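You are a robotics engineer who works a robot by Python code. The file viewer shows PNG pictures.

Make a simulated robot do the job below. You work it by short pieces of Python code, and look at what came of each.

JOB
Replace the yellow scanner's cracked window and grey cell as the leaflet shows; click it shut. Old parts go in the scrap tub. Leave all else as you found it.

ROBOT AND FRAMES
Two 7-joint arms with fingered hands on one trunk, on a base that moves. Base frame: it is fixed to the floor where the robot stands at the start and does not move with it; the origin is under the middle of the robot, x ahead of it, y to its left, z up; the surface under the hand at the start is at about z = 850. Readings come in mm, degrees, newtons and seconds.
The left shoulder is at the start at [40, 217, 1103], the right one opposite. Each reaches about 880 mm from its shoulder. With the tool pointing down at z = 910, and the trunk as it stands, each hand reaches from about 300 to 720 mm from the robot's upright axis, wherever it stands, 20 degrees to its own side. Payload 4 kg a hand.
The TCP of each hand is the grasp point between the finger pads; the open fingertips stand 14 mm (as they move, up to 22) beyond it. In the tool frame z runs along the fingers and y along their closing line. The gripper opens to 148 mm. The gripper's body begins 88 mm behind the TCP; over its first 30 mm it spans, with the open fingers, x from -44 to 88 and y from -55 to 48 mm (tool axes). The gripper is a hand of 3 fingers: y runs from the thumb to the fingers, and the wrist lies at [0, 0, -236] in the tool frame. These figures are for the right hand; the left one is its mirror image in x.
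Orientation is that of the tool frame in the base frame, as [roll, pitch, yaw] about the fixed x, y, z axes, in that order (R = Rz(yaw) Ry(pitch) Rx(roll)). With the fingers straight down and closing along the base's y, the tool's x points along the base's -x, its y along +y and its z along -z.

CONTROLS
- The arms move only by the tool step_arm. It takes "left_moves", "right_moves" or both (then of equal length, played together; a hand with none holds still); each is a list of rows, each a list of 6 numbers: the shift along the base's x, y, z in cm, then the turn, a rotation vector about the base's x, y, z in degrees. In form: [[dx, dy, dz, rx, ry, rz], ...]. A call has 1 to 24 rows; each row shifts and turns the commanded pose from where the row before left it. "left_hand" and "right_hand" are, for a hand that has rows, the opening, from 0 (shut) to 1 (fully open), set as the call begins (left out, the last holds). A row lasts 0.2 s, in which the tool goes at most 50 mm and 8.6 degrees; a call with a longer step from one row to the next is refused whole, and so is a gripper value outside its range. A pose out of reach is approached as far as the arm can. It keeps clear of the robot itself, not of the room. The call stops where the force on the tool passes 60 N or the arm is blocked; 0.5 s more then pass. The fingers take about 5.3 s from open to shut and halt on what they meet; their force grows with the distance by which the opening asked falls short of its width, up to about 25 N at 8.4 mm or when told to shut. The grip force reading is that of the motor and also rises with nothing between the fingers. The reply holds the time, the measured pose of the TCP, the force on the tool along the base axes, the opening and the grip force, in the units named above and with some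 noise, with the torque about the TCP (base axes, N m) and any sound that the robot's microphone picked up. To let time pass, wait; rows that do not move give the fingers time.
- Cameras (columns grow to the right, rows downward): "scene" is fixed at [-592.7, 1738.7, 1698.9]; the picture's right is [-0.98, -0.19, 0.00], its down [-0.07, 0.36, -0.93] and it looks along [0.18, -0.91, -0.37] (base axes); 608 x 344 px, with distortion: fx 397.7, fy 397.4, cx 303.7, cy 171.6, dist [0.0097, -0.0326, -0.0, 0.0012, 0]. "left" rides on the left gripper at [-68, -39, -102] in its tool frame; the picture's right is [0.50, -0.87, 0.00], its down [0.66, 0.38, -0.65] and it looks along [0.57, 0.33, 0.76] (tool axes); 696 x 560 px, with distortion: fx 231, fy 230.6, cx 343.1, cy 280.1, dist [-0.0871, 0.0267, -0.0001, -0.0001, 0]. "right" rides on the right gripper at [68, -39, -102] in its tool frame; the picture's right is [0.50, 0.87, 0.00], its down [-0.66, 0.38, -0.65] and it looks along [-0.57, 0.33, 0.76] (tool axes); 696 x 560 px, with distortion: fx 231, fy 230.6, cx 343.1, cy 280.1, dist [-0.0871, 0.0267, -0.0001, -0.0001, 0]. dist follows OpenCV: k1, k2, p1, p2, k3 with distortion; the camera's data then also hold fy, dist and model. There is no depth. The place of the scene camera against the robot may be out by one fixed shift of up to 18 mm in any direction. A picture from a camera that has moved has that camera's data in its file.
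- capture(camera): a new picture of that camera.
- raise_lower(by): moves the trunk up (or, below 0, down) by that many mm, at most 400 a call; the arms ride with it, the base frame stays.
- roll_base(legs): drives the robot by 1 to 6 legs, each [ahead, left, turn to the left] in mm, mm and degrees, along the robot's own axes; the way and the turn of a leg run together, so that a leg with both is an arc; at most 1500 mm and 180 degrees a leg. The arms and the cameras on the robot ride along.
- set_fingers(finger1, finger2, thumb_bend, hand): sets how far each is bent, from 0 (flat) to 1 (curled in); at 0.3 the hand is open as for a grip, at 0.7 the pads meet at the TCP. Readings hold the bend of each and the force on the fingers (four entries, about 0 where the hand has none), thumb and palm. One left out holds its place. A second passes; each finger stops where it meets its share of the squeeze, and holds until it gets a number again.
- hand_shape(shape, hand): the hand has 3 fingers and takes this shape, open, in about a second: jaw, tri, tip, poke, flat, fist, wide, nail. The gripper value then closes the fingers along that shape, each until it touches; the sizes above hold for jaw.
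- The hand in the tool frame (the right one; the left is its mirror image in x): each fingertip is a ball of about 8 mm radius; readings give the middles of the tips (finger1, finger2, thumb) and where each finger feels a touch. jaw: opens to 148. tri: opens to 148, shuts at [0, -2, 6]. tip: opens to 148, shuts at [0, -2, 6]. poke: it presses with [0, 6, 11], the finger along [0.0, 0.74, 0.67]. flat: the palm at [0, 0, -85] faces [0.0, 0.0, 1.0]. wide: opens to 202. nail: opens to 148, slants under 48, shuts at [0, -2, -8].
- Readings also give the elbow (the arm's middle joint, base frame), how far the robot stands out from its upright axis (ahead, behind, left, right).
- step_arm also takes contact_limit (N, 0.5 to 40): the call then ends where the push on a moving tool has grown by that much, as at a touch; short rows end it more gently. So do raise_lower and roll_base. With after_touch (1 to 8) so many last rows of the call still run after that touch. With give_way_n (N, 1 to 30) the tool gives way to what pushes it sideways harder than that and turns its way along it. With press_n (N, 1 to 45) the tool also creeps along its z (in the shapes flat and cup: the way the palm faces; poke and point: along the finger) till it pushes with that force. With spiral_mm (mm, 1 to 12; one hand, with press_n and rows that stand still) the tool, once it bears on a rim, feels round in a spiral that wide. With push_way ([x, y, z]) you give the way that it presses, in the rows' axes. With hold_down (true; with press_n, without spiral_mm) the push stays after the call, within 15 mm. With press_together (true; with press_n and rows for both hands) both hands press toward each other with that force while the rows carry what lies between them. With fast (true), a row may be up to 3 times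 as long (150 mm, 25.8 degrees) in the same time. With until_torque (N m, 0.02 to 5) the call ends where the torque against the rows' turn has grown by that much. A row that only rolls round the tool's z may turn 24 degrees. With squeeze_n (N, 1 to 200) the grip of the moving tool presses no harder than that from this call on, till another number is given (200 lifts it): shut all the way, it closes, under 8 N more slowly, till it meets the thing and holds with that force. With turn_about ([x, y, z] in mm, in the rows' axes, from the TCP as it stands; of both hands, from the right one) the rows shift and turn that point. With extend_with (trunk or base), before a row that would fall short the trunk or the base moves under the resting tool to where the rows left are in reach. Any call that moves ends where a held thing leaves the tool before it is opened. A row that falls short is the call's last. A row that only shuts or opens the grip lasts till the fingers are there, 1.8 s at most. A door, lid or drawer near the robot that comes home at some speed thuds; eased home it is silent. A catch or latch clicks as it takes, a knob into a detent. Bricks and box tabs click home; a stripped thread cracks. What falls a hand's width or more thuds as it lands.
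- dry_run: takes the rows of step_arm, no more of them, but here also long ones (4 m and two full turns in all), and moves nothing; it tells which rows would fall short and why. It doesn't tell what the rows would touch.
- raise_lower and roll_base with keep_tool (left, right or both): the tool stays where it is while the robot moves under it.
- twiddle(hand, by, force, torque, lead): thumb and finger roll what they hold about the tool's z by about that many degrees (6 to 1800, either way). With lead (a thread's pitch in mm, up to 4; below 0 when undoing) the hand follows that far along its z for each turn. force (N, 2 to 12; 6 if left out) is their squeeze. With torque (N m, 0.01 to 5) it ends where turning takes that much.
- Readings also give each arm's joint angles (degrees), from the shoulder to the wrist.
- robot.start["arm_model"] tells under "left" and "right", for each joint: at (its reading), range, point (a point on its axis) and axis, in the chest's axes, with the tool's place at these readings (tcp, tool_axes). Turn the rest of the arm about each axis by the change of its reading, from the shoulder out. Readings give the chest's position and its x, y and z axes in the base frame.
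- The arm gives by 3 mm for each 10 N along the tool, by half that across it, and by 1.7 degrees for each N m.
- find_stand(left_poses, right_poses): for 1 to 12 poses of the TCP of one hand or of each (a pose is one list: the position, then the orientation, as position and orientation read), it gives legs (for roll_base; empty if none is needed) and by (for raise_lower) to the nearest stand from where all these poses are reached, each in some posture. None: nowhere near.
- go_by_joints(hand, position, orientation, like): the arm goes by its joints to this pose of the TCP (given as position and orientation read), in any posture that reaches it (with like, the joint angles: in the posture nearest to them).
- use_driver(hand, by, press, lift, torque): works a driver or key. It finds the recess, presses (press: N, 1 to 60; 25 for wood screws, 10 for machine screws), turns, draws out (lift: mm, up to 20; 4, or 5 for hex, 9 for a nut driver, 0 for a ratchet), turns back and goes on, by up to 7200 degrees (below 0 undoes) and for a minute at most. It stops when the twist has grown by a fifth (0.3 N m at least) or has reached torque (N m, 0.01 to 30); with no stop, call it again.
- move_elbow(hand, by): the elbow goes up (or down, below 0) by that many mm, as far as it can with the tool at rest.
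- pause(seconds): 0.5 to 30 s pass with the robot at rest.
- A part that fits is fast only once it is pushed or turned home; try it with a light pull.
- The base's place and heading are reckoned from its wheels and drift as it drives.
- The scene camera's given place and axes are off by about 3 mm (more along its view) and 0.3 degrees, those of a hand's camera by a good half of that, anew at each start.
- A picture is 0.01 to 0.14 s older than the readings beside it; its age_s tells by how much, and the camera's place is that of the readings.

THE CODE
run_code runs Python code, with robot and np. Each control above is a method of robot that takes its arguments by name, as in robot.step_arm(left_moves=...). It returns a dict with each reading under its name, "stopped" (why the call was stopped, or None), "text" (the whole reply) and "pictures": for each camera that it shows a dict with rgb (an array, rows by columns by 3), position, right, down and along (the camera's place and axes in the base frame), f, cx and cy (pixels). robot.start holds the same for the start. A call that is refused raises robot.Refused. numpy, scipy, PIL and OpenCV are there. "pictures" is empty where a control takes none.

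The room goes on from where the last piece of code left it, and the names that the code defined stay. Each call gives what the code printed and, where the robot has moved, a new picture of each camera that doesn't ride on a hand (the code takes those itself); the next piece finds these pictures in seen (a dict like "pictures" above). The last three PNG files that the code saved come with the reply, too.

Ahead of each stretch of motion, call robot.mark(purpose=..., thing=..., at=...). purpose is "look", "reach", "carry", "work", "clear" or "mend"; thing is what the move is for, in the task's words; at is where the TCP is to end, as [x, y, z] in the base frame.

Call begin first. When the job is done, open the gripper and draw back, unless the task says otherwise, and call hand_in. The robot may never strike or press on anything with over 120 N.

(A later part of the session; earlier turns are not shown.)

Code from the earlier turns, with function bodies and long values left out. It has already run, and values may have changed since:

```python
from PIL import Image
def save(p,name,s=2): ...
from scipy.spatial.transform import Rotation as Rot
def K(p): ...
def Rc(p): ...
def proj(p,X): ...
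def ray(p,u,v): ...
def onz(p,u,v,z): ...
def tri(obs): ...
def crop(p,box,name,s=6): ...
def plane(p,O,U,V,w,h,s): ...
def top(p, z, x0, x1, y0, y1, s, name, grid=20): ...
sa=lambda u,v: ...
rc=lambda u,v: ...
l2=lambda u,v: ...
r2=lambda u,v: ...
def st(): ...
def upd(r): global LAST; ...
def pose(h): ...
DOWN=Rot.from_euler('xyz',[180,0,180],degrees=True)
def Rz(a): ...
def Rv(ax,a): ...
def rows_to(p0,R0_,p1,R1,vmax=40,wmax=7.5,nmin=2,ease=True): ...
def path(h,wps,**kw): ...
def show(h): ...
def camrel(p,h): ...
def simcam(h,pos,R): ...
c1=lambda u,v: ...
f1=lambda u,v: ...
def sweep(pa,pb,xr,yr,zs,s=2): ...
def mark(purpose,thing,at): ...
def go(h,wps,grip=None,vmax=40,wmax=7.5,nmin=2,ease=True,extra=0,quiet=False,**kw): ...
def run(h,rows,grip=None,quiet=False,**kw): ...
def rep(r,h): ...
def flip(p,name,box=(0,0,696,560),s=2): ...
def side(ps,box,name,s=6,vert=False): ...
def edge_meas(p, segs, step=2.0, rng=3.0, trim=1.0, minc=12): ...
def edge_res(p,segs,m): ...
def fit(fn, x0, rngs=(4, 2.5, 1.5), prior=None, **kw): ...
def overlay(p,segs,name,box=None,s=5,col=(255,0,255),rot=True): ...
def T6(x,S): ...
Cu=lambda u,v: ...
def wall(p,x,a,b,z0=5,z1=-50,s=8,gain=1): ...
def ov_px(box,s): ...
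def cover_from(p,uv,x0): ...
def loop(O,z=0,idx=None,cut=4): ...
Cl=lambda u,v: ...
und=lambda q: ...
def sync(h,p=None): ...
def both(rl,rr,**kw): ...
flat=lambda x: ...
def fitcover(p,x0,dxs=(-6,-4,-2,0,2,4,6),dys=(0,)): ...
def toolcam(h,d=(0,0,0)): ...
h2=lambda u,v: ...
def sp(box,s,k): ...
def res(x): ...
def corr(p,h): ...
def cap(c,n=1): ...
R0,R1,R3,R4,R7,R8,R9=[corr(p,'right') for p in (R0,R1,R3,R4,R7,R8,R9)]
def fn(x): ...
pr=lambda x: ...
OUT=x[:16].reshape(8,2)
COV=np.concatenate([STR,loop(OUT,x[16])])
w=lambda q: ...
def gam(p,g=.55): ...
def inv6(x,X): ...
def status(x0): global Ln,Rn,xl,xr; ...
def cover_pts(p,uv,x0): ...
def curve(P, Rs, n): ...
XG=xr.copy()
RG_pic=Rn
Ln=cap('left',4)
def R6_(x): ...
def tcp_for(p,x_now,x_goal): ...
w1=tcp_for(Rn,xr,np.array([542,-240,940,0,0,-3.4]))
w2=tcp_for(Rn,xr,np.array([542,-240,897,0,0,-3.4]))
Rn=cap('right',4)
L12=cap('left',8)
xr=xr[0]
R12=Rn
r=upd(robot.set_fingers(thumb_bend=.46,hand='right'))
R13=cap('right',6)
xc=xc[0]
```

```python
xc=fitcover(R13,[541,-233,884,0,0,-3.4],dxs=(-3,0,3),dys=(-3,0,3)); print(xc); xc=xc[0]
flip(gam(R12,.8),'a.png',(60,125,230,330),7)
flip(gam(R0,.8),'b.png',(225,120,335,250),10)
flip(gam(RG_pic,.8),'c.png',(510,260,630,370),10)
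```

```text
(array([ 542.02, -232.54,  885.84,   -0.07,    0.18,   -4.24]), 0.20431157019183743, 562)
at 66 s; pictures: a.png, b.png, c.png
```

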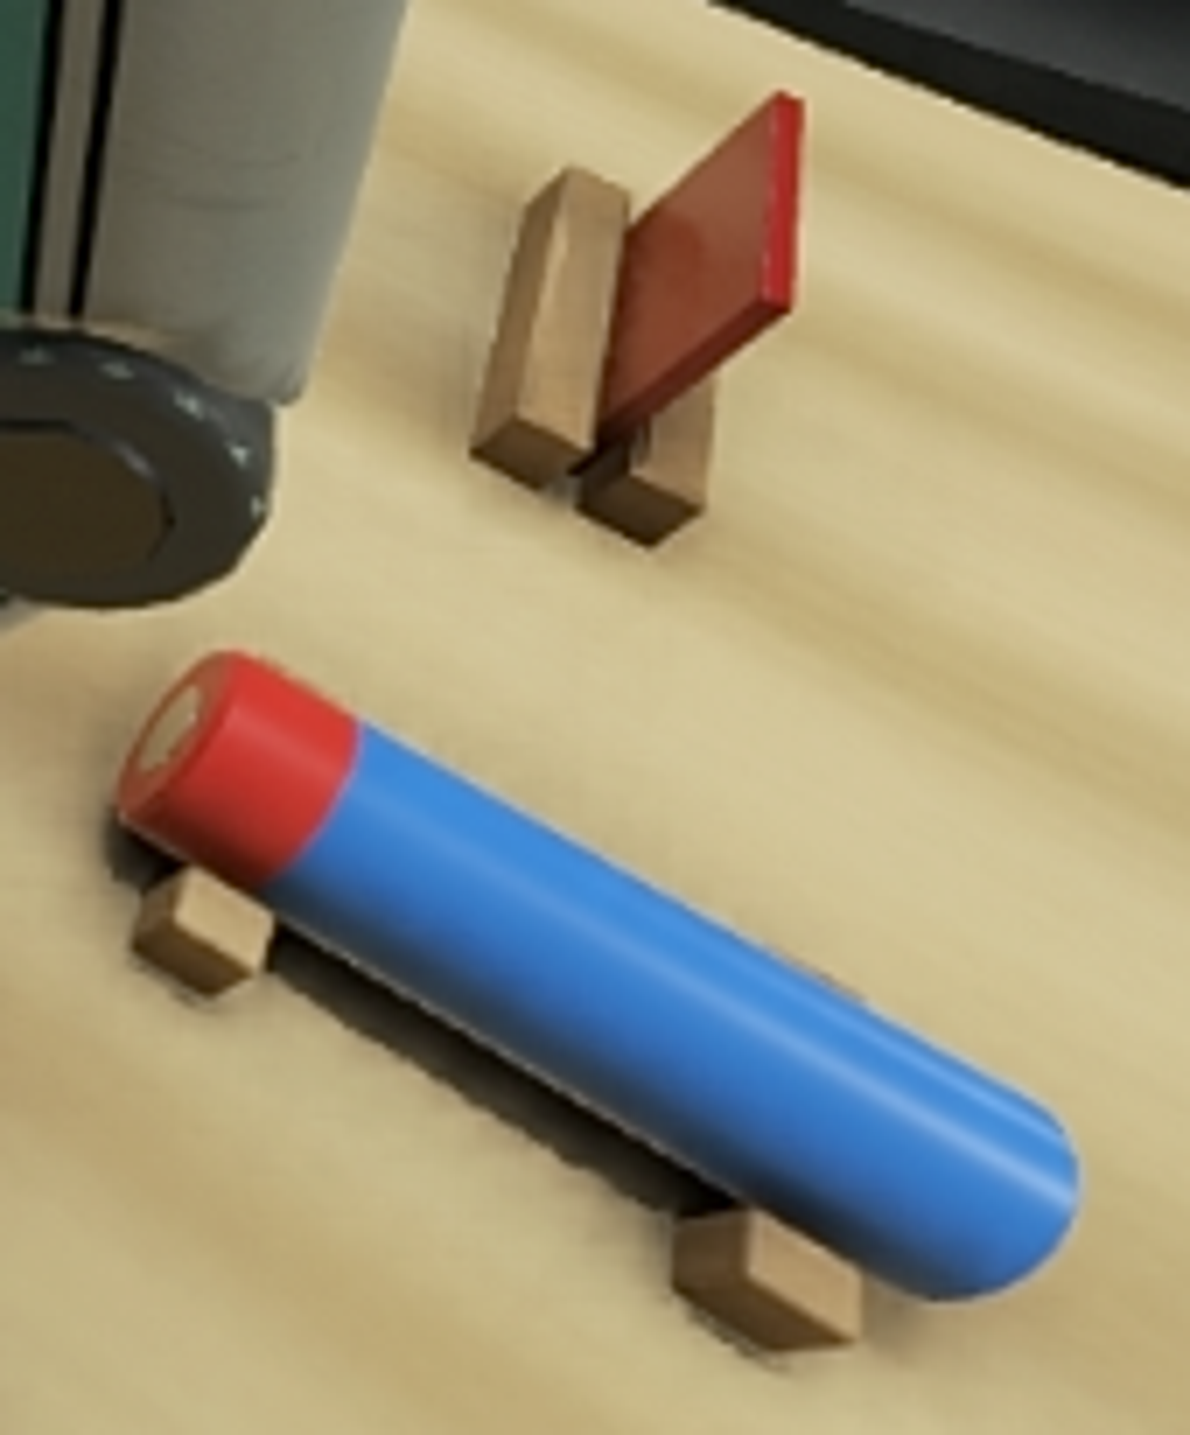

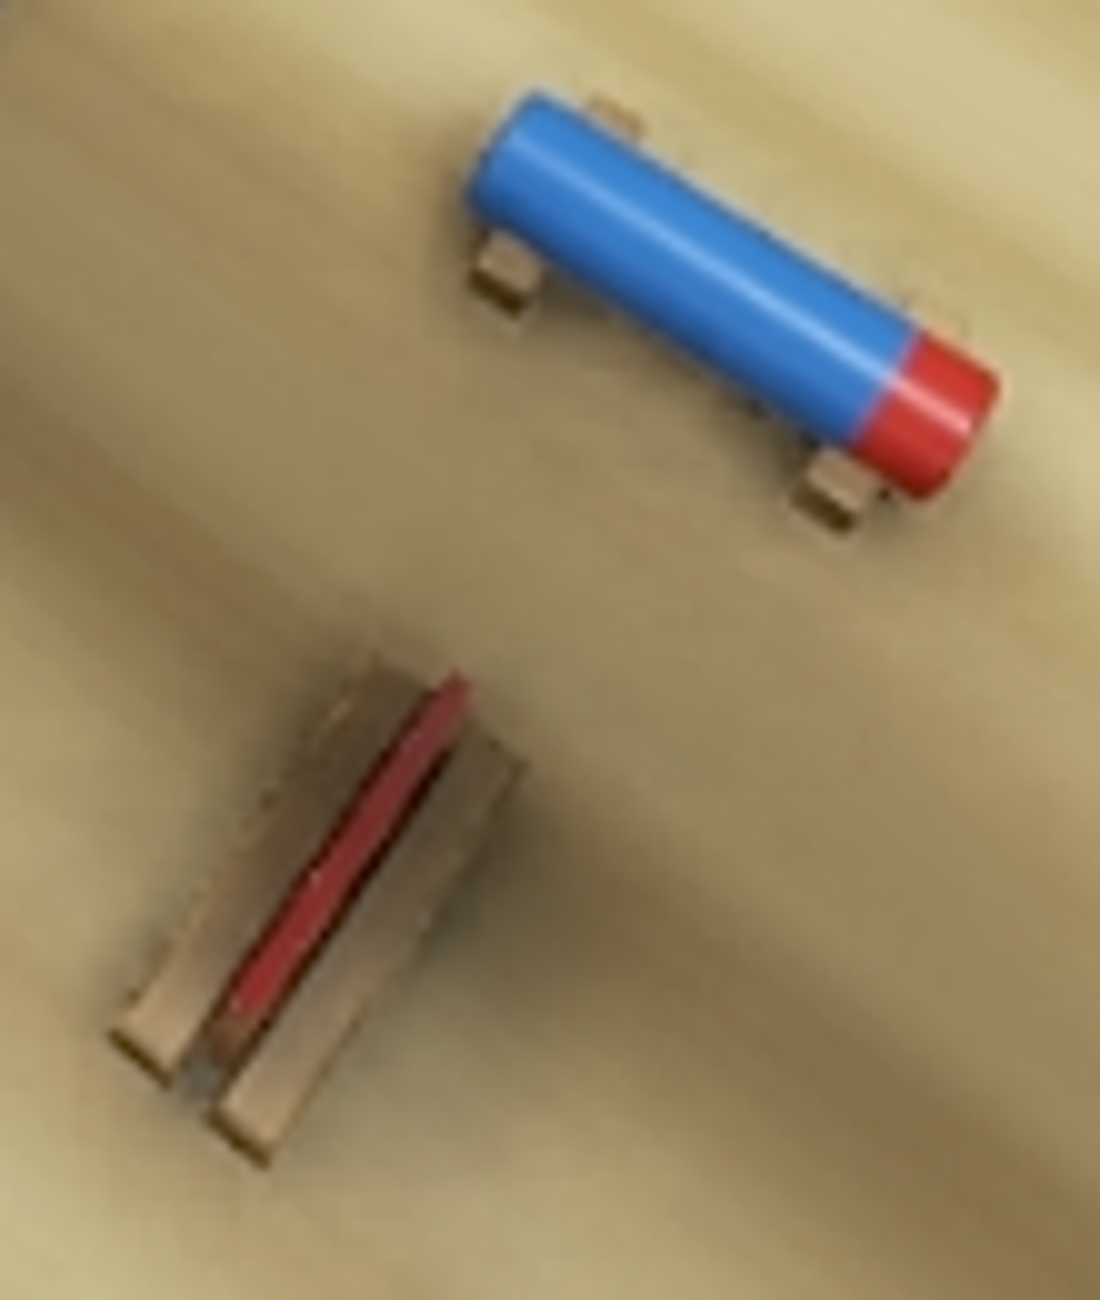

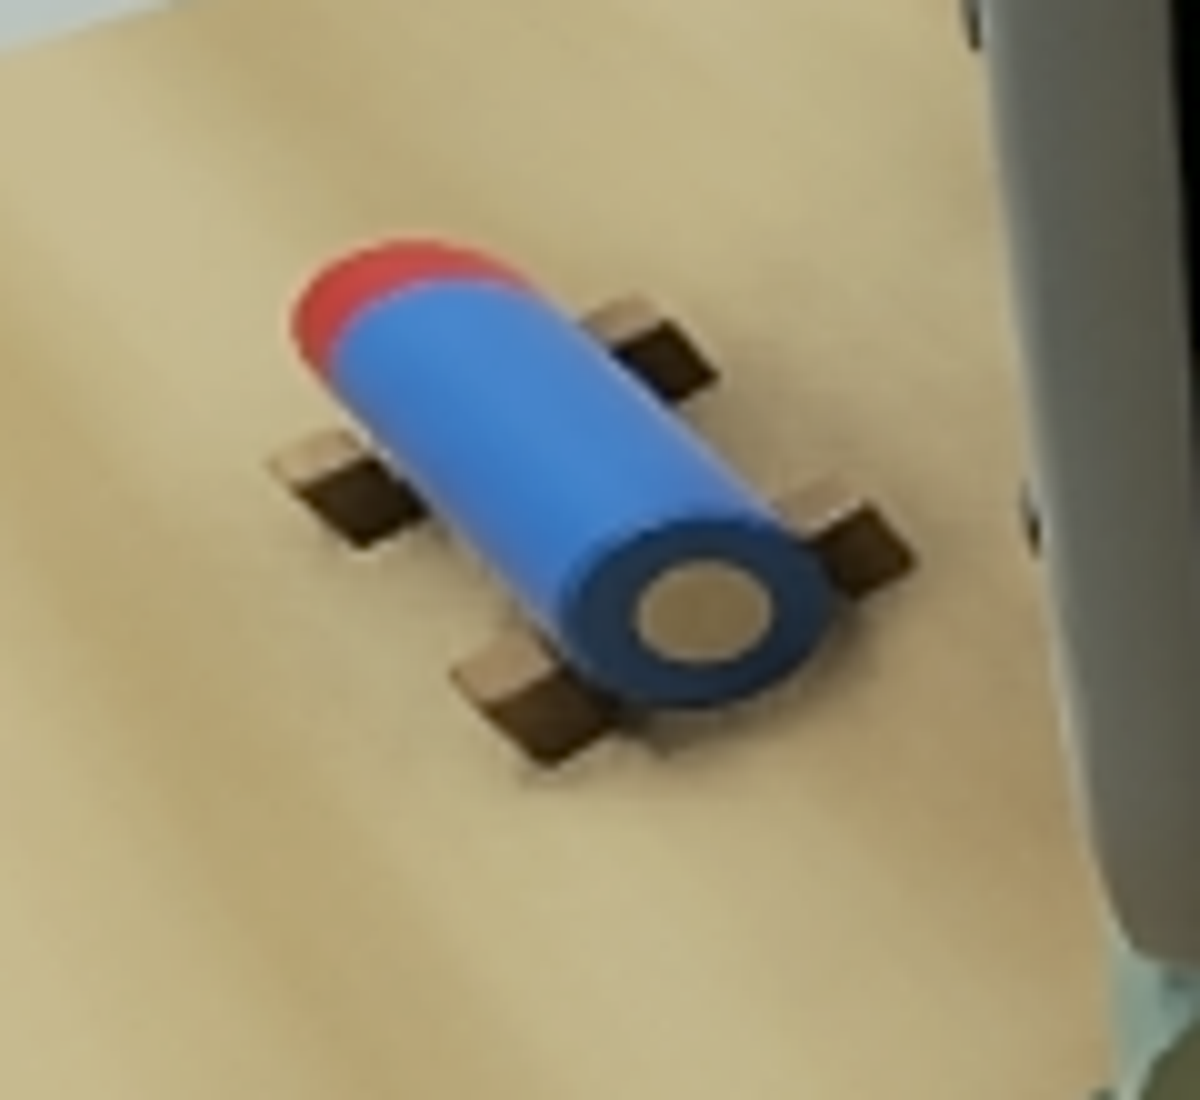

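```python
def cellsegs(p,x,r=9,L=65,band=11):
    # cell frame: x along the axis to the red end
    c=inv6(x,p['position']); d=np.hypot(c[1],c[2]); a0=np.arctan2(c[2],c[1]); da=np.arccos(r/d)
    P=lambda xx,a,rr=r:np.array([xx,rr*np.cos(a),rr*np.sin(a)])
    S=[(P(-L/2+2,a0+s*da),P(L/2-2,a0+s*da)) for s in(-1,1)]
    aa=np.linspace(a0-da*.85,a0+da*.85,9)
    for xx,rr in((L/2-band,r),(L/2-.25,r-.25),(-L/2+.25,r-.25)):
        S+=[(P(xx,aa[i],rr),P(xx,aa[i+1],rr)) for i in range(8)]
    return T6(x,np.array(S))
def boxsegs(p,x,dims,vis=None):
    # origin at the middle of the top face
    L,T,Hh=dims; c=inv6(x,p['position']) if vis is None else vis
    lo=np.array([-L/2,-T/2,-Hh]);hi=np.array([L/2,T/2,0]); S=[]
    for ax in range(3):
        o=[i for i in range(3) if i!=ax]
        for s0 in(0,1):
            for s1 in(0,1):
                v=[(c[o[0]]>hi[o[0]]) if s0 else (c[o[0]]<lo[o[0]]),(c[o[1]]>hi[o[1]]) if s1 else (c[o[1]]<lo[o[1]])]
                if any(v):
                    a=np.zeros(3);a[o[0]]=(lo,hi)[s0][o[0]];a[o[1]]=(lo,hi)[s1][o[1]];b=a.copy();a[ax]=lo[ax];b[ax]=hi[ax];S.append((a,b))
    return T6(x,np.array(S))
A=ov_px((60,125,230,330),7);B=ov_px((225,120,335,250),10);C=ov_px((510,260,630,370),10)
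wa=tri([(R12,*A(792,95)),(R0,*B(243,1022))]);wb=tri([(R12,*A(777,305)),(R0,*B(462,675))]);print(wa,wb)
ca=tri([(R12,*A(170,732)),(R0,*B(968,445))]);cb=tri([(RG_pic,*C(705,610)),(R0,*B(497,142))]);print(ca,cb)
ps=[R12,R0,RG_pic,R13]
x0=np.array([*(ca[0]+cb[0])/2,-99,9,65,11]+[0]*9)
def fn(x): return [(p,cellsegs(p,np.array([*(x[:3]+(0 if i==0 else x[4+3*i:7+3*i])),0,0,x[3]]),*x[4:7])) for i,p in enumerate(ps)]
x,e,n=fit(fn,x0,rngs=(4,3,2,1.5),step=1.2,trim=.5,prior=lambda x:x[7:]*.5); print('cell',x,e,n); XCELL=np.array([*x[:3],0,0,x[3]]); CD=x[4:7]
i1=overlay(R12,fn(x)[0][1],None,(60,125,230,330),4)
ps=[R12,R0]
x0=np.array([*(wa[0]+wb[0])/2,0,0,-9,44,3,28,0,0,0]); vis=[inv6(x0[:6],p['position']) for p in ps]
def fn(x): return [(p,boxsegs(p,np.array([*(x[:3]+i*x[9:12]),*x[3:6]]),x[6:9],vis[i])) for i,p in enumerate(ps)]
x,e,n=fit(fn,x0,rngs=(2,1.5,1.2),step=1,trim=.5,prior=lambda x:np.r_[x[9:]*.5,x[4]*3]); print('win',x,e,n); XWIN=x[:6]; WD=x[6:9]
i2=overlay(R12,fn(x)[0][1],None,(100,245,185,327),10)
Image.fromarray(np.hstack([i1,i2])).save('a.png')
def btop(p,xb,z,xr_=(-65,150),yr=(-45,90),s=6,g=.75):
    q=dict(gam(p,g)); Rm=R6_(xb).inv()
    q['position']=inv6(xb,p['position'])
    for k in('right','down','along'): q[k]=Rm.apply(p[k])
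    return top(q,z,*xr_,*yr,s,'t.png',10)
XBL=np.array([493.7,91.6,900.3,0,0,-2.5])
overlay(gam(L12,.75),T6(XBL,np.concatenate([loop(OUT,-26),loop(OUT,-37)])),'b.png',(290,0,690,330),4)
```

```text
(array([ 431.28, -117.78,  890.55]), [array([0.5, 0.3]), array([0.3, 0.4])]) (array([ 471.57, -124.11,  890.76]), [array([-0.6, -0.3]), array([-0.2, -0.3])])
(array([ 534.6 , -168.07,  870.25]), [array([0.1, 0. ]), array([0., 0.])]) (array([ 544.33, -102.96,  871.08]), [array([1., 0.]), array([ 0.4, -0.3])])
cell [ 539.5  -136.13  869.82  -99.27    9.23   65.33   11.45    0.43    0.48   -0.04   -1.04    0.1    -0.07    0.29   -0.89    0.05] 0.1742686976678542 538
win [ 444.97 -115.96  885.21   -0.12    3.7    -7.05   41.09    2.89   27.56   -0.04   -4.61   24.21] 0.20963732361022416 263
at 66 s; pictures: a.png, b.png
```

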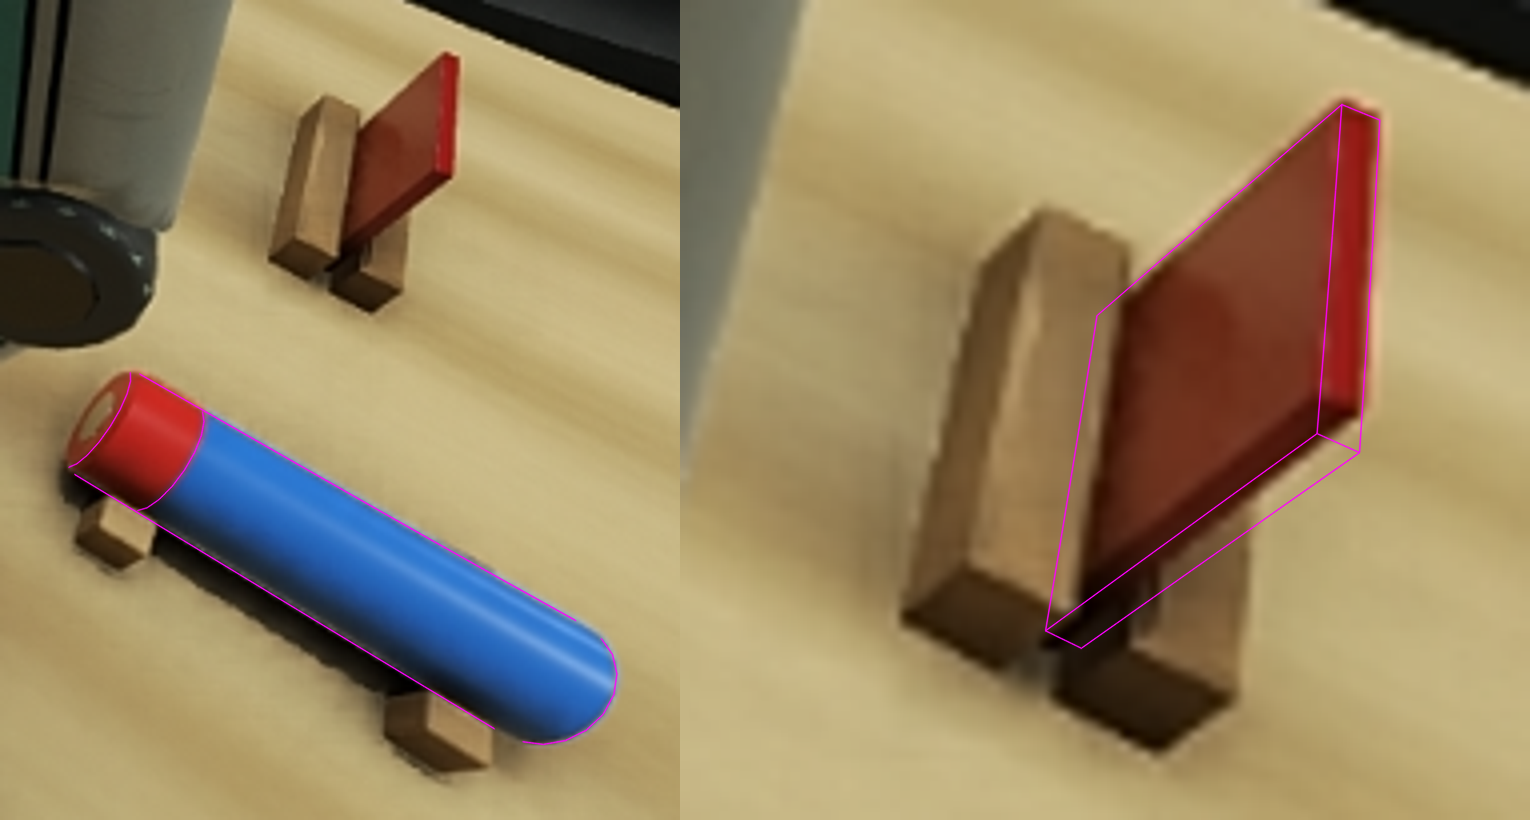

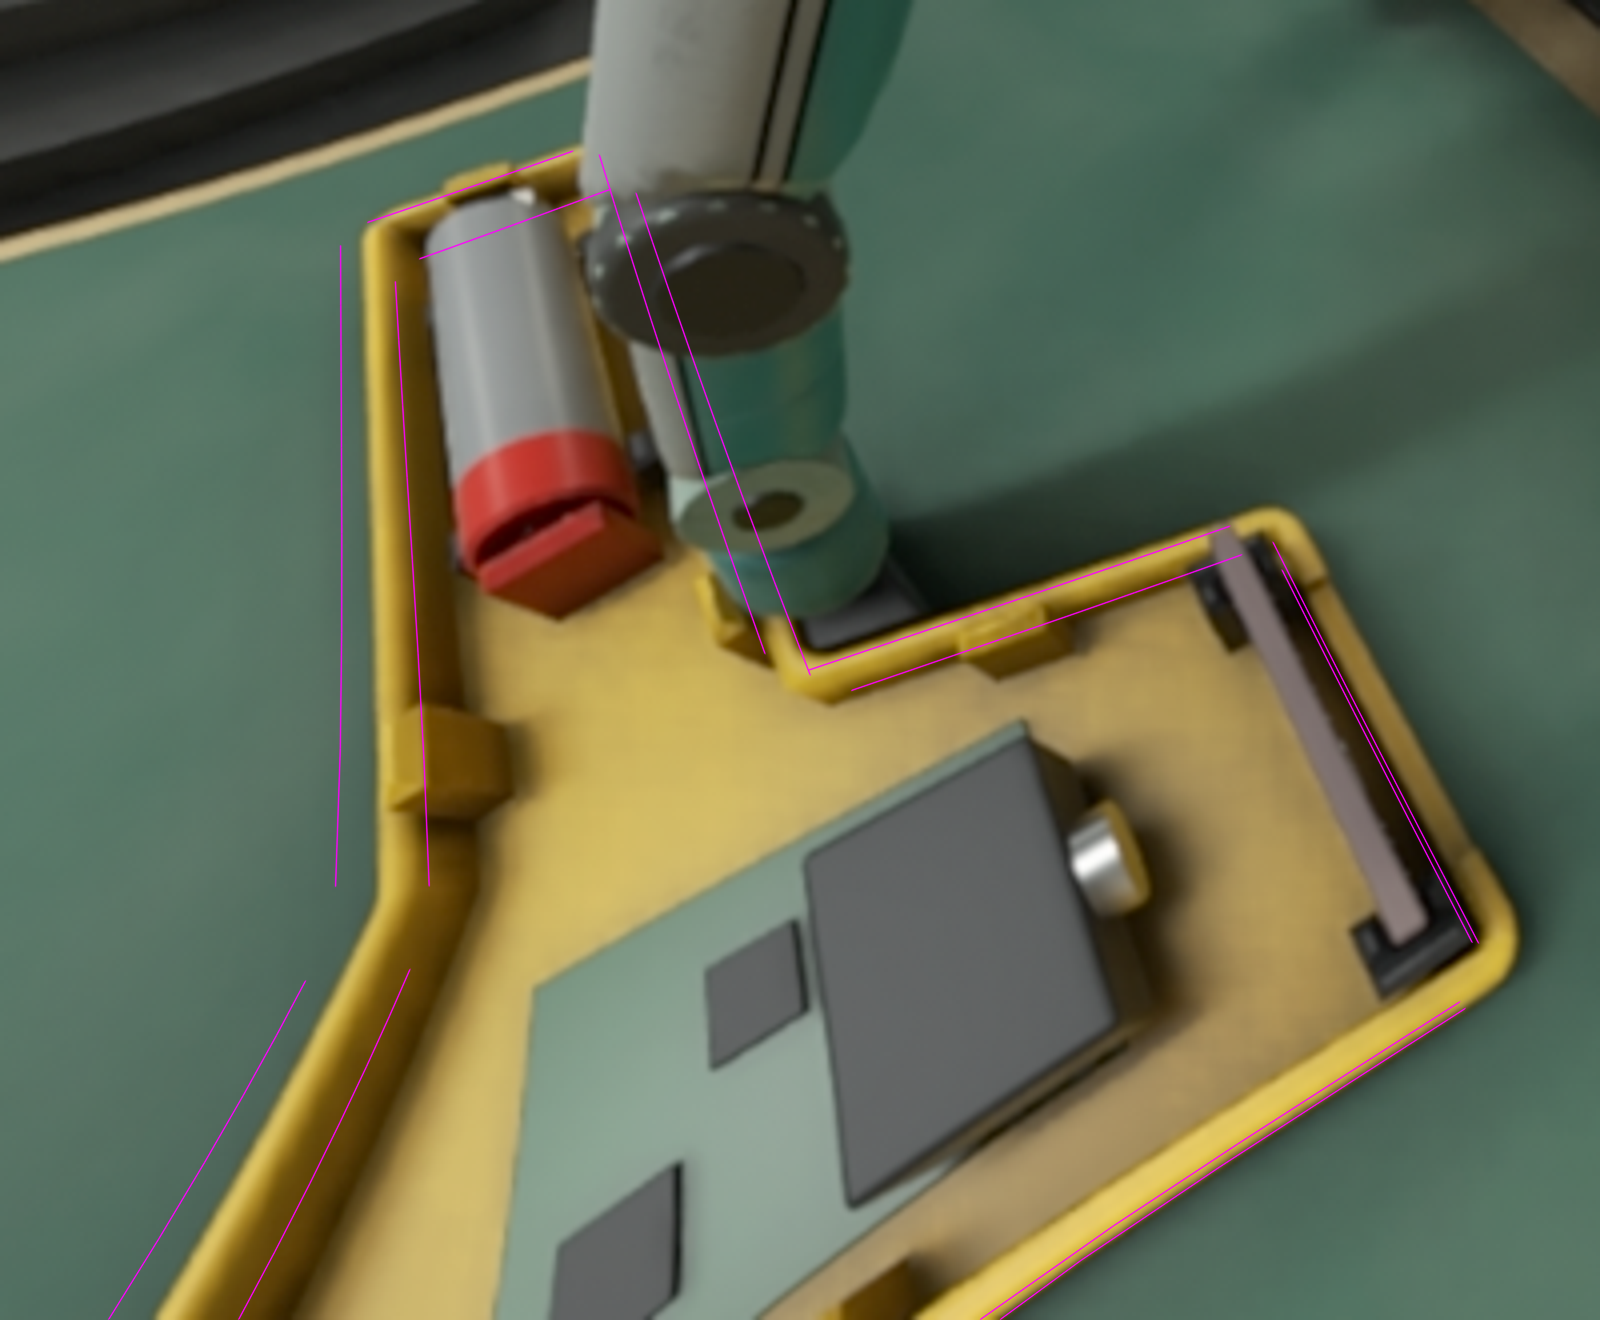

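```python
XWIN=np.array([451.4,-120.9,890.7,0,0,-9.2]); WD=np.array([40.3,3,30]); CD=[9.15,65.2,11.4]
RIM=loop(OUT,-26)
def fitflat(p,S,x0,rngs=(5,3,2,1.5),**kw):
    f=lambda x:np.array([*x[:3],0,0,x[3]])
    x,e,n=fit(lambda x:[(p,T6(f(x),S))],[*x0[:3],x0[5]],rngs=rngs,step=1.5,trim=.5,**kw); return f(x),e,n
xb=fitflat(L12,RIM,XBL+[-.5,4.5,0,0,0,0]); print(xb); XB12=xb[0]
def local(p,xb):
    q=dict(p); Rm=R6_(xb).inv(); q['position']=inv6(xb,p['position'])
    for k in('right','down','along'): q[k]=Rm.apply(p[k])
    return q
q12=local(L12,XB12); print(q12['position'])
C=ov_px((290,30,690,330),4)
for z in(-3,-4,-5,-6):
    a,b=onz(q12,*C(1222,531),z),onz(q12,*C(1411,936),z); print(z,a,b,np.linalg.norm(a-b),(a+b)/2,np.degrees(np.arctan2(*(b-a)[1::-1])))
x,e,n=fit(lambda x:[(q12,cellsegs(q12,np.array([*x[:3],0,0,x[3]]),*CD))],[-1,0,-25,0],rngs=(5,3,2,1.5),step=1.2,trim=.5); print('cell',x,e,n)
overlay(gam(q12,.75),np.concatenate([RIM,cellsegs(q12,np.array([*x[:3],0,0,x[3]]),*CD)]),'b.png',(290,0,690,330),4)
Image.fromarray(np.hstack([btop(L12,XB12,-26,s=5),btop(L12,XB12,-34,s=5)])).save('a.png')
```

```text
(array([494.64,  95.27, 900.82,   0.  ,   0.  ,  -2.38]), 0.10111339013897136, 208)
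[130.82  62.1   90.36]
-3 [93.08 69.17 -3.  ] [131.3   62.46  -3.  ] 38.80495044097419 [112.19  65.81  -3.  ] -9.955595780297427
-4 [92.67 69.24 -4.  ] [131.3   62.46  -4.  ] 39.22058979760845 [111.99  65.85  -4.  ] -9.955595780297429
-5 [92.27 69.32 -5.  ] [131.31  62.47  -5.  ] 39.636229154242706 [111.79  65.89  -5.  ] -9.955595780297415
-6 [91.86 69.4  -6.  ] [131.31  62.47  -6.  ] 40.051868510876986 [111.59  65.93  -6.  ] -9.95559578029741
cell [  0.36   0.96 -23.05  -0.05] 0.12586213960778947 118
at 66 s; pictures: b.png, t.png, a.png
```

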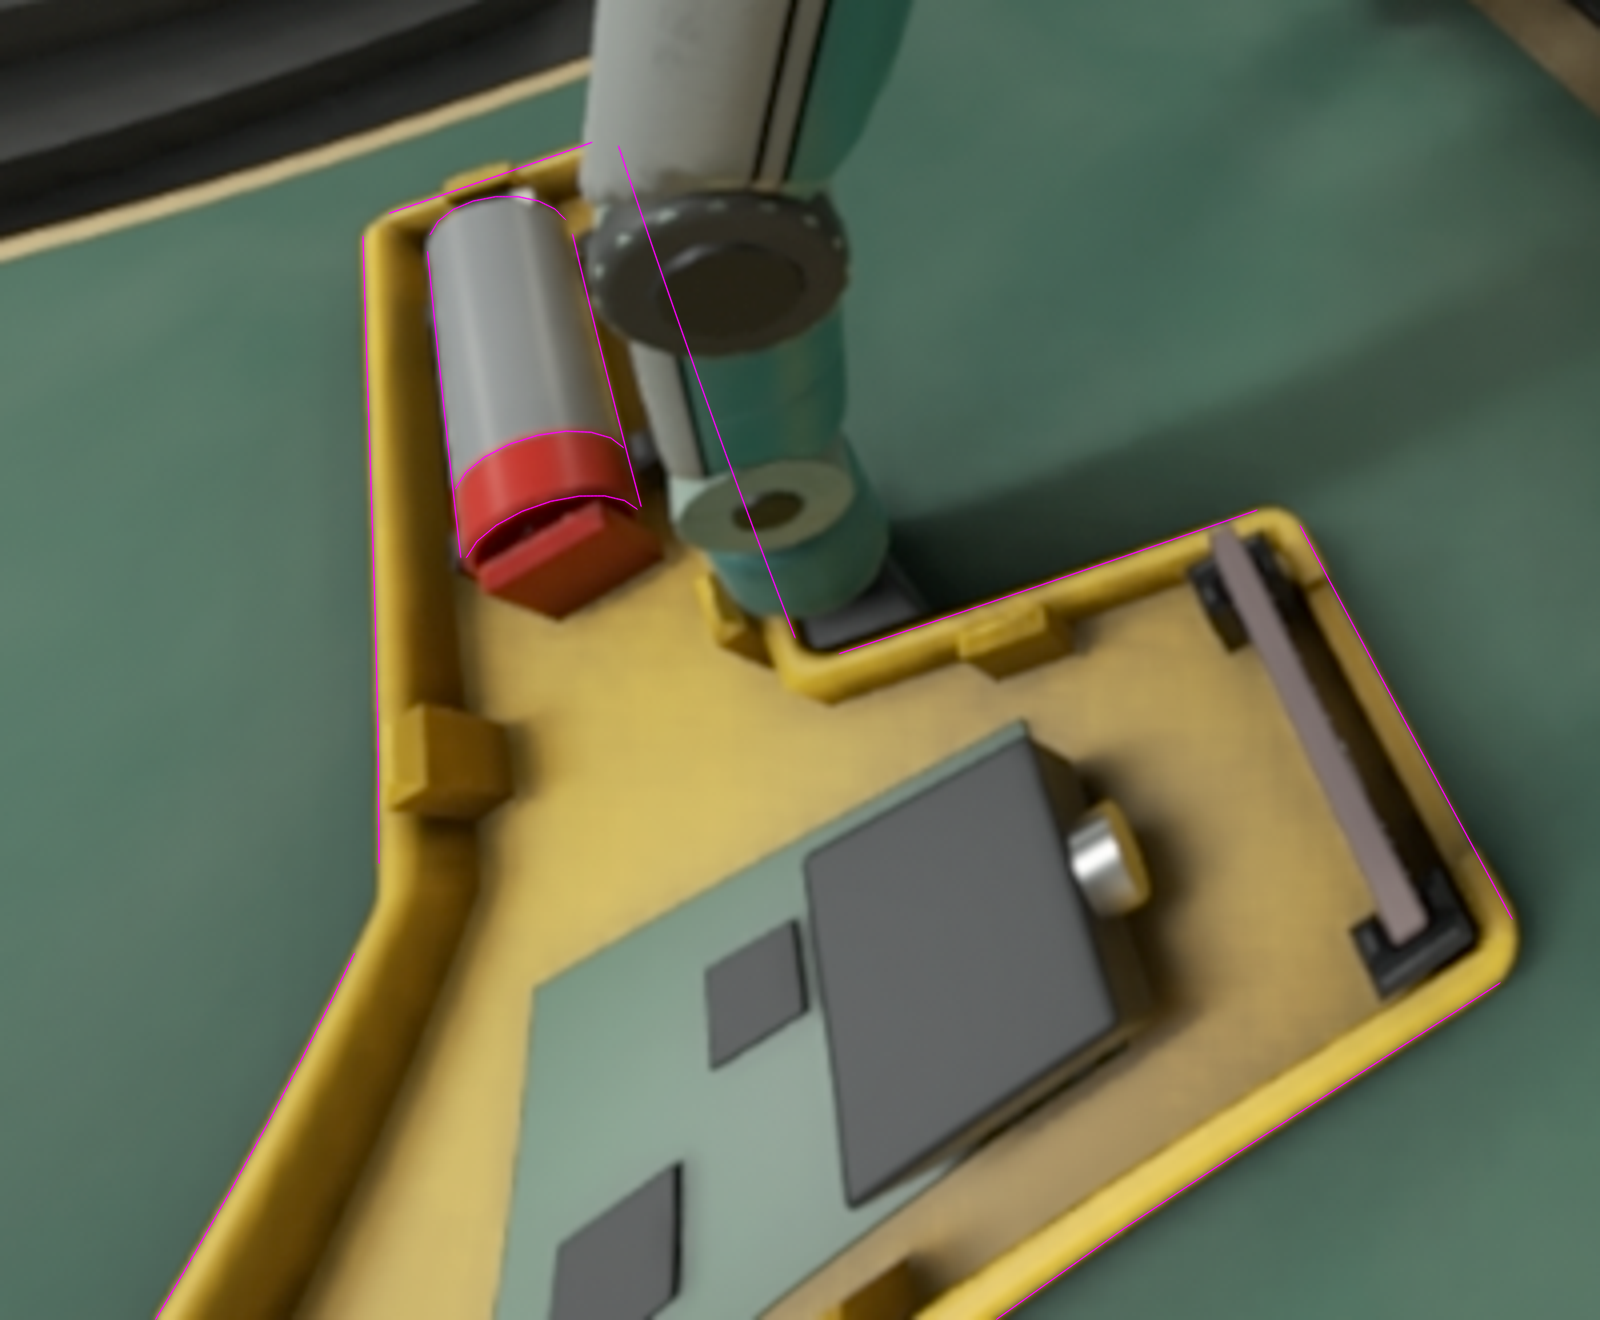

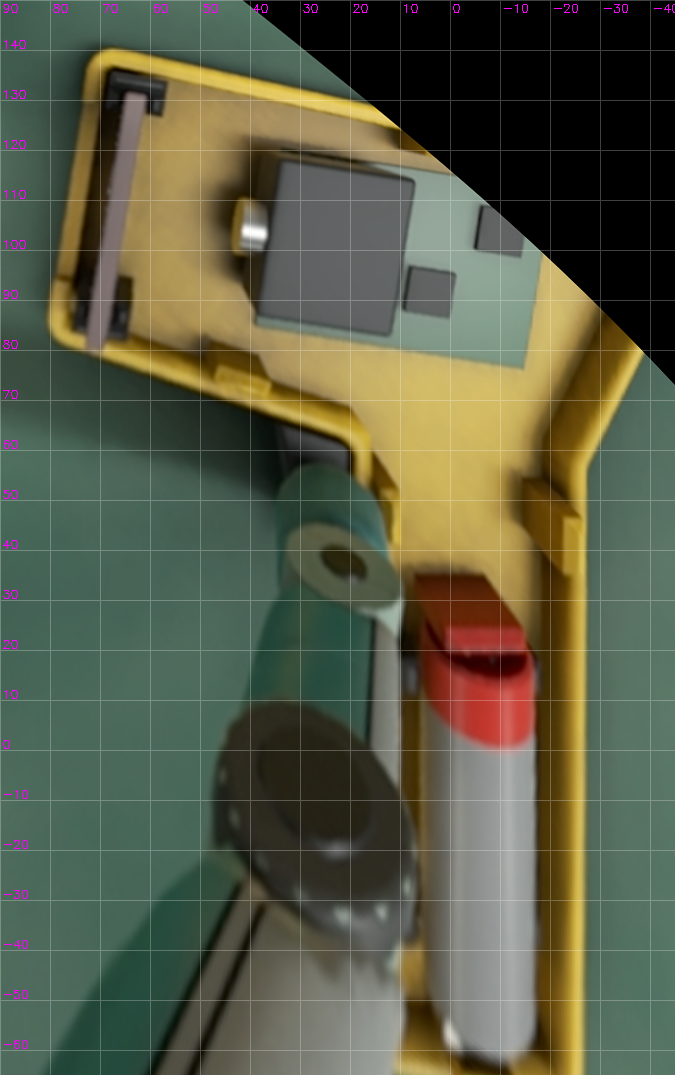

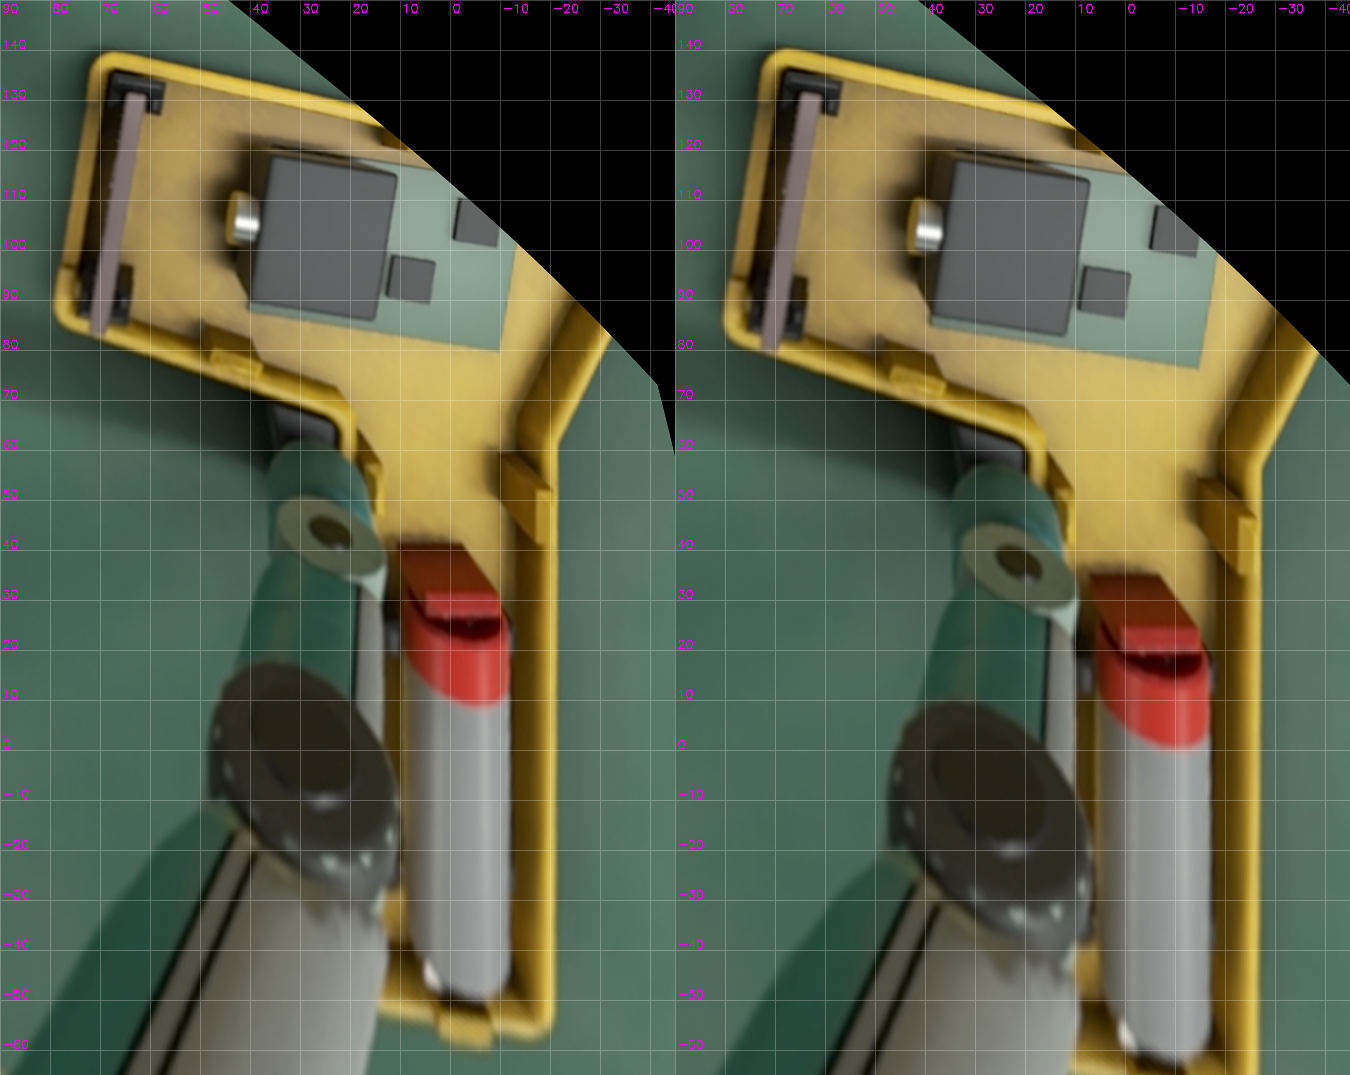

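```python
sync('right',R13); sync('left',L12)
r=upd(robot.step_arm(**both([[0,0,.4,-.6,.1,0],[0,0,.8,0,0,0],[0,0,1.6,0,0,0],[0,0,1.4,0,0,0]],[[0,-.1,.6,0,0,0],[0,0,1.6,0,0,0],[0,0,2,-2,0,0],[0,1,1.6,-2,0,0]])))
r=upd(robot.set_fingers(finger1=.9,finger2=.3,thumb_bend=.9,hand='right')); rep(r,'right')
r=upd(robot.set_fingers(finger1=.68,finger2=.68,thumb_bend=.61,hand='left')); rep(r,'left')
Rn=cap('right',4); Ln=cap('left',6)
flip(gam(Rn,.85),'a.png',(0,0,696,450),2); flip(gam(Ln,.85),'b.png',(0,0,696,450),2)
```

```text
time_s: 69.6 | position: [562.4, -243.9, 937.9] | orientation: [-179.2, -0.1, -3.1] | force: [1.2, -1.2, -0.1] | mean force: [-0.05, -0.1, -0.05] | wrist_torque: [0.03, 0.02, -0.03] | grip_width: 0.2 | finger_force: 0.1 | shape: fingers | bend: [0.75, 0.34, 0.68] | finger forces: [0.0, 0.1, 0.1, 0.2, 0.0, 0.0] | fingertips: [[-1.1, 8.5, -6.2], [-63.9, 36.6, 7.7], [0.7, -1.0, -2.4]] | joint angles: [109.8, 37.4, -110.3, 84.0, -104.1, 100.1, -74.8] | elbow: [332.4, -417.1, 1193.7] | chest position: [5.6, 0.1, 1101.2]
time_s: 71.1 | position: [568.7, 204.7, 927.5] | orientation: [-177.9, 0.3, 168.6] | force: [-0.4, 0.3, -0.2] | mean force: [0.02, 0.03, -0.02] | wrist_torque: [0.01, -0.02, 0.0] | grip_width: 21.6 | finger_force: 0.1 | shape: fingers | bend: [0.65, 0.65, 0.61] | finger forces: [0.1, 0.1, 0.1, 0.0, 0.0, 0.0] | fingertips: [[-14.5, 7.8, 6.3], [13.7, 8.6, 6.1], [0.3, -25.8, 6.1]] | joint angles: [98.4, 34.4, -92.5, 82.1, -118.6, 111.7, -90.2] | elbow: [355.1, 398.4, 1151.2] | chest position: [5.6, 0.1, 1101.2]
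at 71 s; pictures: scene, a.png, b.png
```

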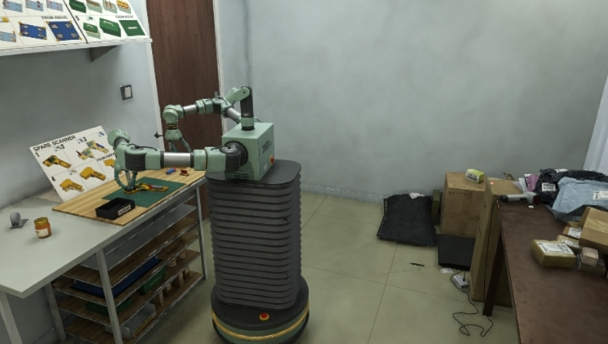

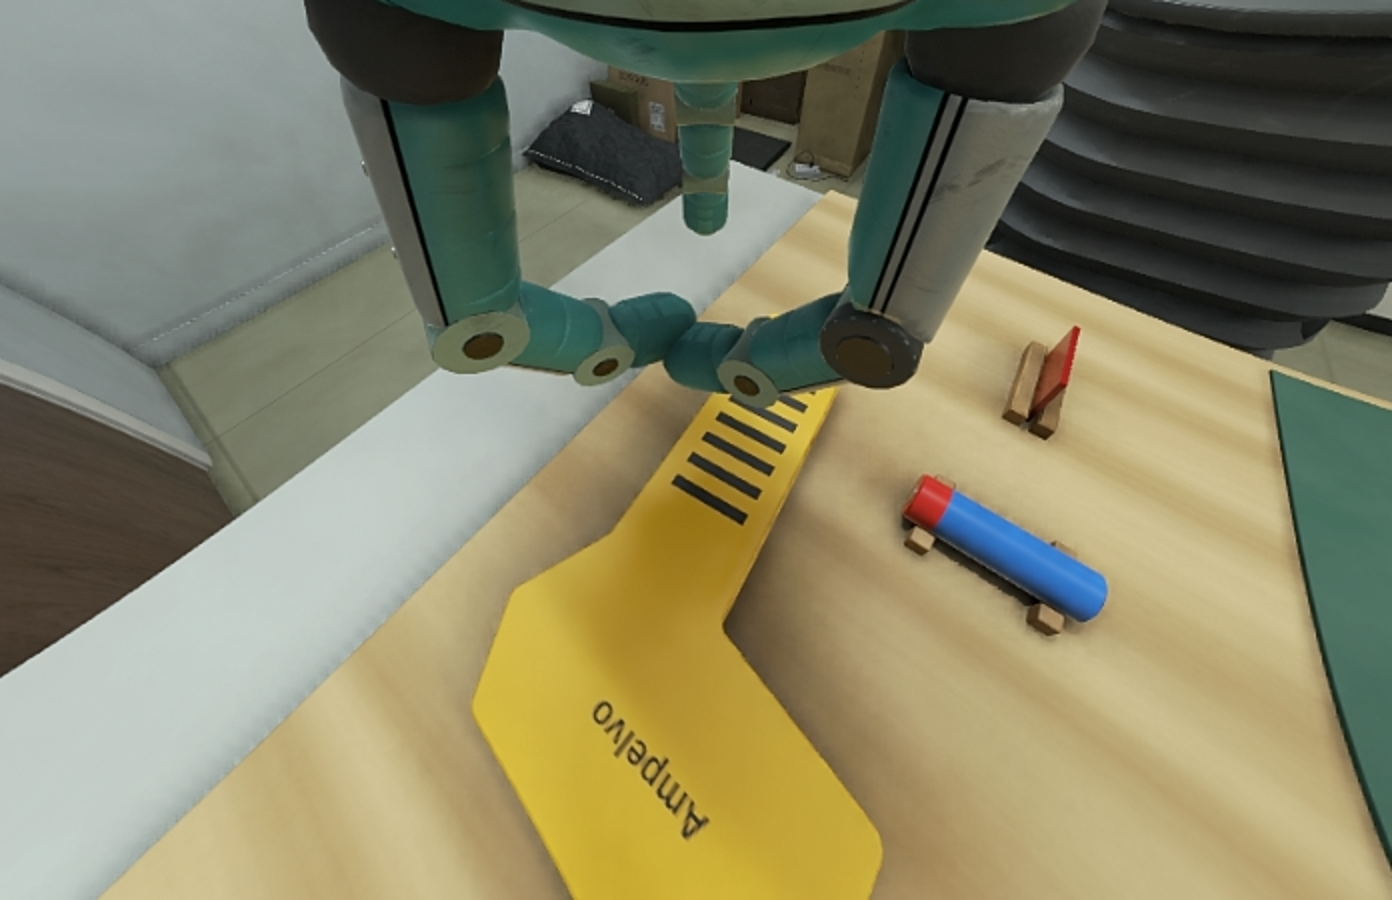

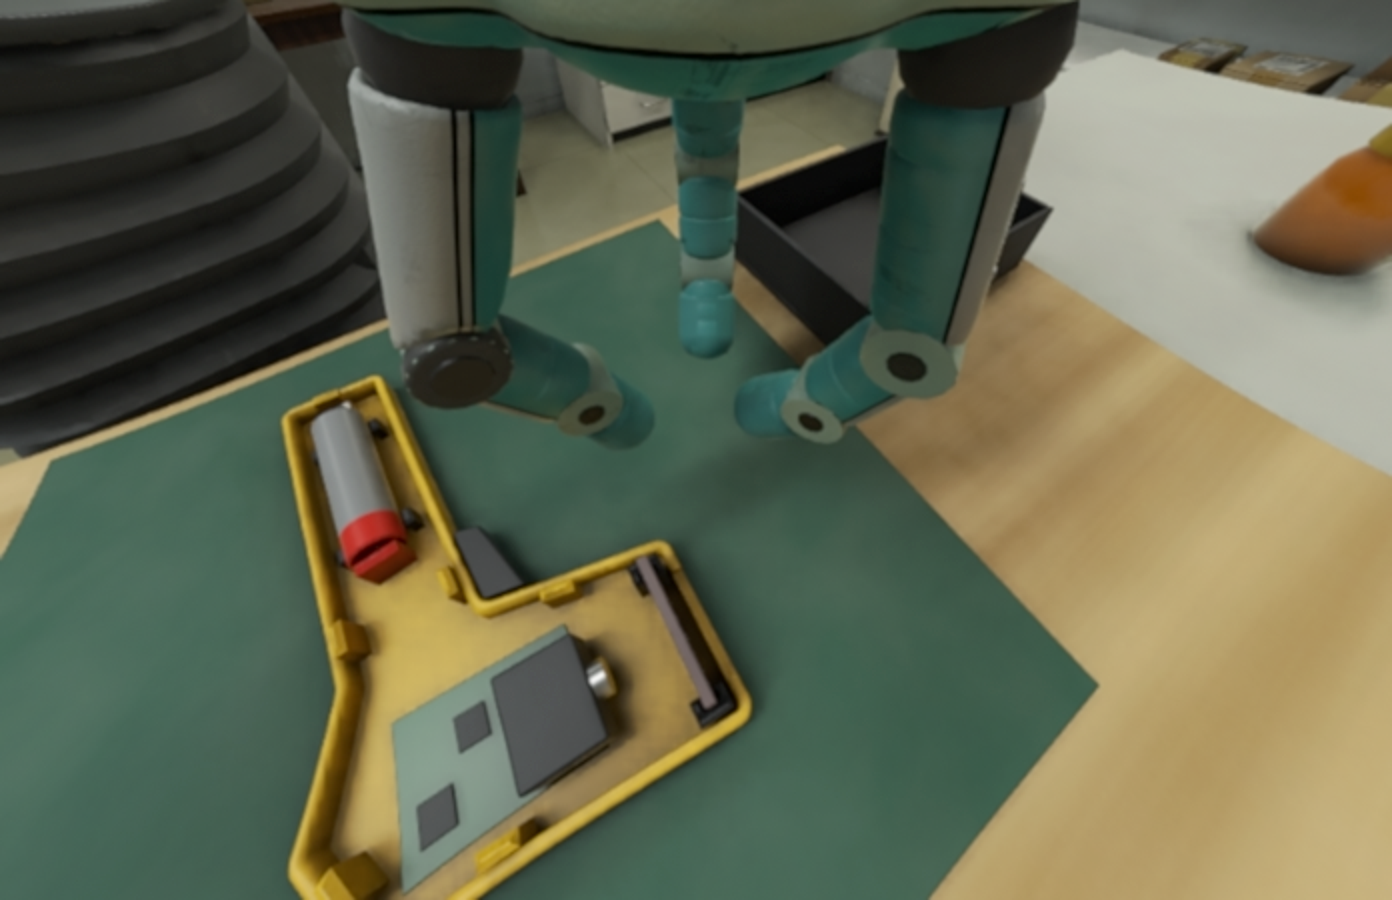

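```python
L13=Ln; R14=Rn
xb=fitflat(L13,RIM,XB12); print(xb); XB13=xb[0]
sync('right',Rn); sync('left',Ln)
XB=np.array([494,95,900,0,0,-2.4])
az=120+XB[5]
RH=Rv([np.sin(np.radians(az)),-np.cos(np.radians(az)),0],2)*Rz(az-30)*DOWN
F2=np.array([-71,41,6.])
hR=T6(XB,[68,3,15])-RH.apply(F2); print(hR,RH.apply([0,0,-236]))
RW=Rz(XB[5]-10)*DOWN
hL=T6(XB,[111.8,65.9,22])+RW.apply([0,5,0])
rr=rows_to(*pose('right'),hR,RH); rl=rows_to(*pose('left'),hL,RW,nmin=6)
print(robot.dry_run(**both(rl,rr))['text'])
mark('reach','cracked window',hL-[0,0,28])
r=upd(robot.step_arm(**both(rl,rr))); rep(r,'right'); rep(r,'left')
R15=cap('right',6); L15=cap('left',6)
xbr=fitflat(R15,RIM,XB); xbl=fitflat(L15,RIM,XB); print(xbr,xbl)
overlay(gam(R15,.85),T6(xbr[0],RIM),'a.png',(100,100,600,450),3); overlay(gam(L15,.85),T6(xbl[0],RIM),'b.png',(150,50,650,400),3)
```

```text
(array([493.63,  95.27, 899.72,   0.  ,   0.  ,  -2.42]), 0.10027382286041434, 300)
[600.13  22.35 918.14] [  3.82  -7.3  235.86]
every row is in reach
left fingertips at the last pose, as now bent (base frame): [[625.0, 165.0, 915.0], [597.0, 171.0, 915.0], [604.0, 135.0, 916.0]]
right fingertips at the last pose, as now bent (base frame): [[588.0, 24.0, 929.0], [562.0, 94.0, 916.0], [597.0, 22.0, 923.0]]
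time_s: 75.2 | position: [603.1, 21.8, 920.0] | orientation: [178.9, 1.5, -92.5] | force: [0.1, 0.4, -0.7] | wrist_torque: [-0.02, 0.0, -0.01] | grip_width: 0.2 | finger_force: 0.1 | shape: fingers | bend: [0.76, 0.3, 0.81] | finger forces: [0.1, 0.0, 0.0, 0.0, 0.0, 0.1] | fingertips: [[-2.8, 13.6, -9.0], [-70.8, 40.8, 6.5], [-0.2, 5.2, -3.7]] | joint angles: [100.3, -1.1, -101.3, 50.3, -106.5, 105.4, 19.2] | elbow: [400.7, -180.4, 1160.0] | left joints allow a turn about the tool's z of: [80.0, -290.0] | right joints allow a turn about the tool's z of: [160.0, -190.0] | chest position: [5.2, -0.2, 1101.9]
time_s: 75.2 | position: [609.8, 161.5, 921.1] | orientation: [179.9, 0.1, 168.0] | force: [-0.2, -0.2, 0.7] | wrist_torque: [0.05, 0.01, 0.02] | grip_width: 17.3 | finger_force: 0.0 | shape: fingers | bend: [0.68, 0.68, 0.61] | finger forces: [0.1, 0.1, 0.0, 0.1, 0.0, 0.0] | fingertips: [[-11.3, 6.2, 5.6], [11.0, 5.6, 6.1], [-0.2, -25.9, 4.9]] | joint angles: [98.3, 23.3, -94.8, 68.0, -119.0, 111.3, -93.8] | elbow: [381.5, 333.9, 1150.5] | left joints allow a turn about the tool's z of: [80.0, -290.0] | right joints allow a turn about the tool's z of: [160.0, -190.0] | chest position: [5.2, -0.2, 1101.9]
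(array([493.81, 105.38, 893.01,   0.  ,   0.  ,  -2.5 ]), 0.19487362093997482, 193) (array([493.87,  94.  , 900.55,   0.  ,   0.  ,  -2.43]), 0.16761104441531582, 180)
at 75 s; pictures: scene, a.png, b.png
```

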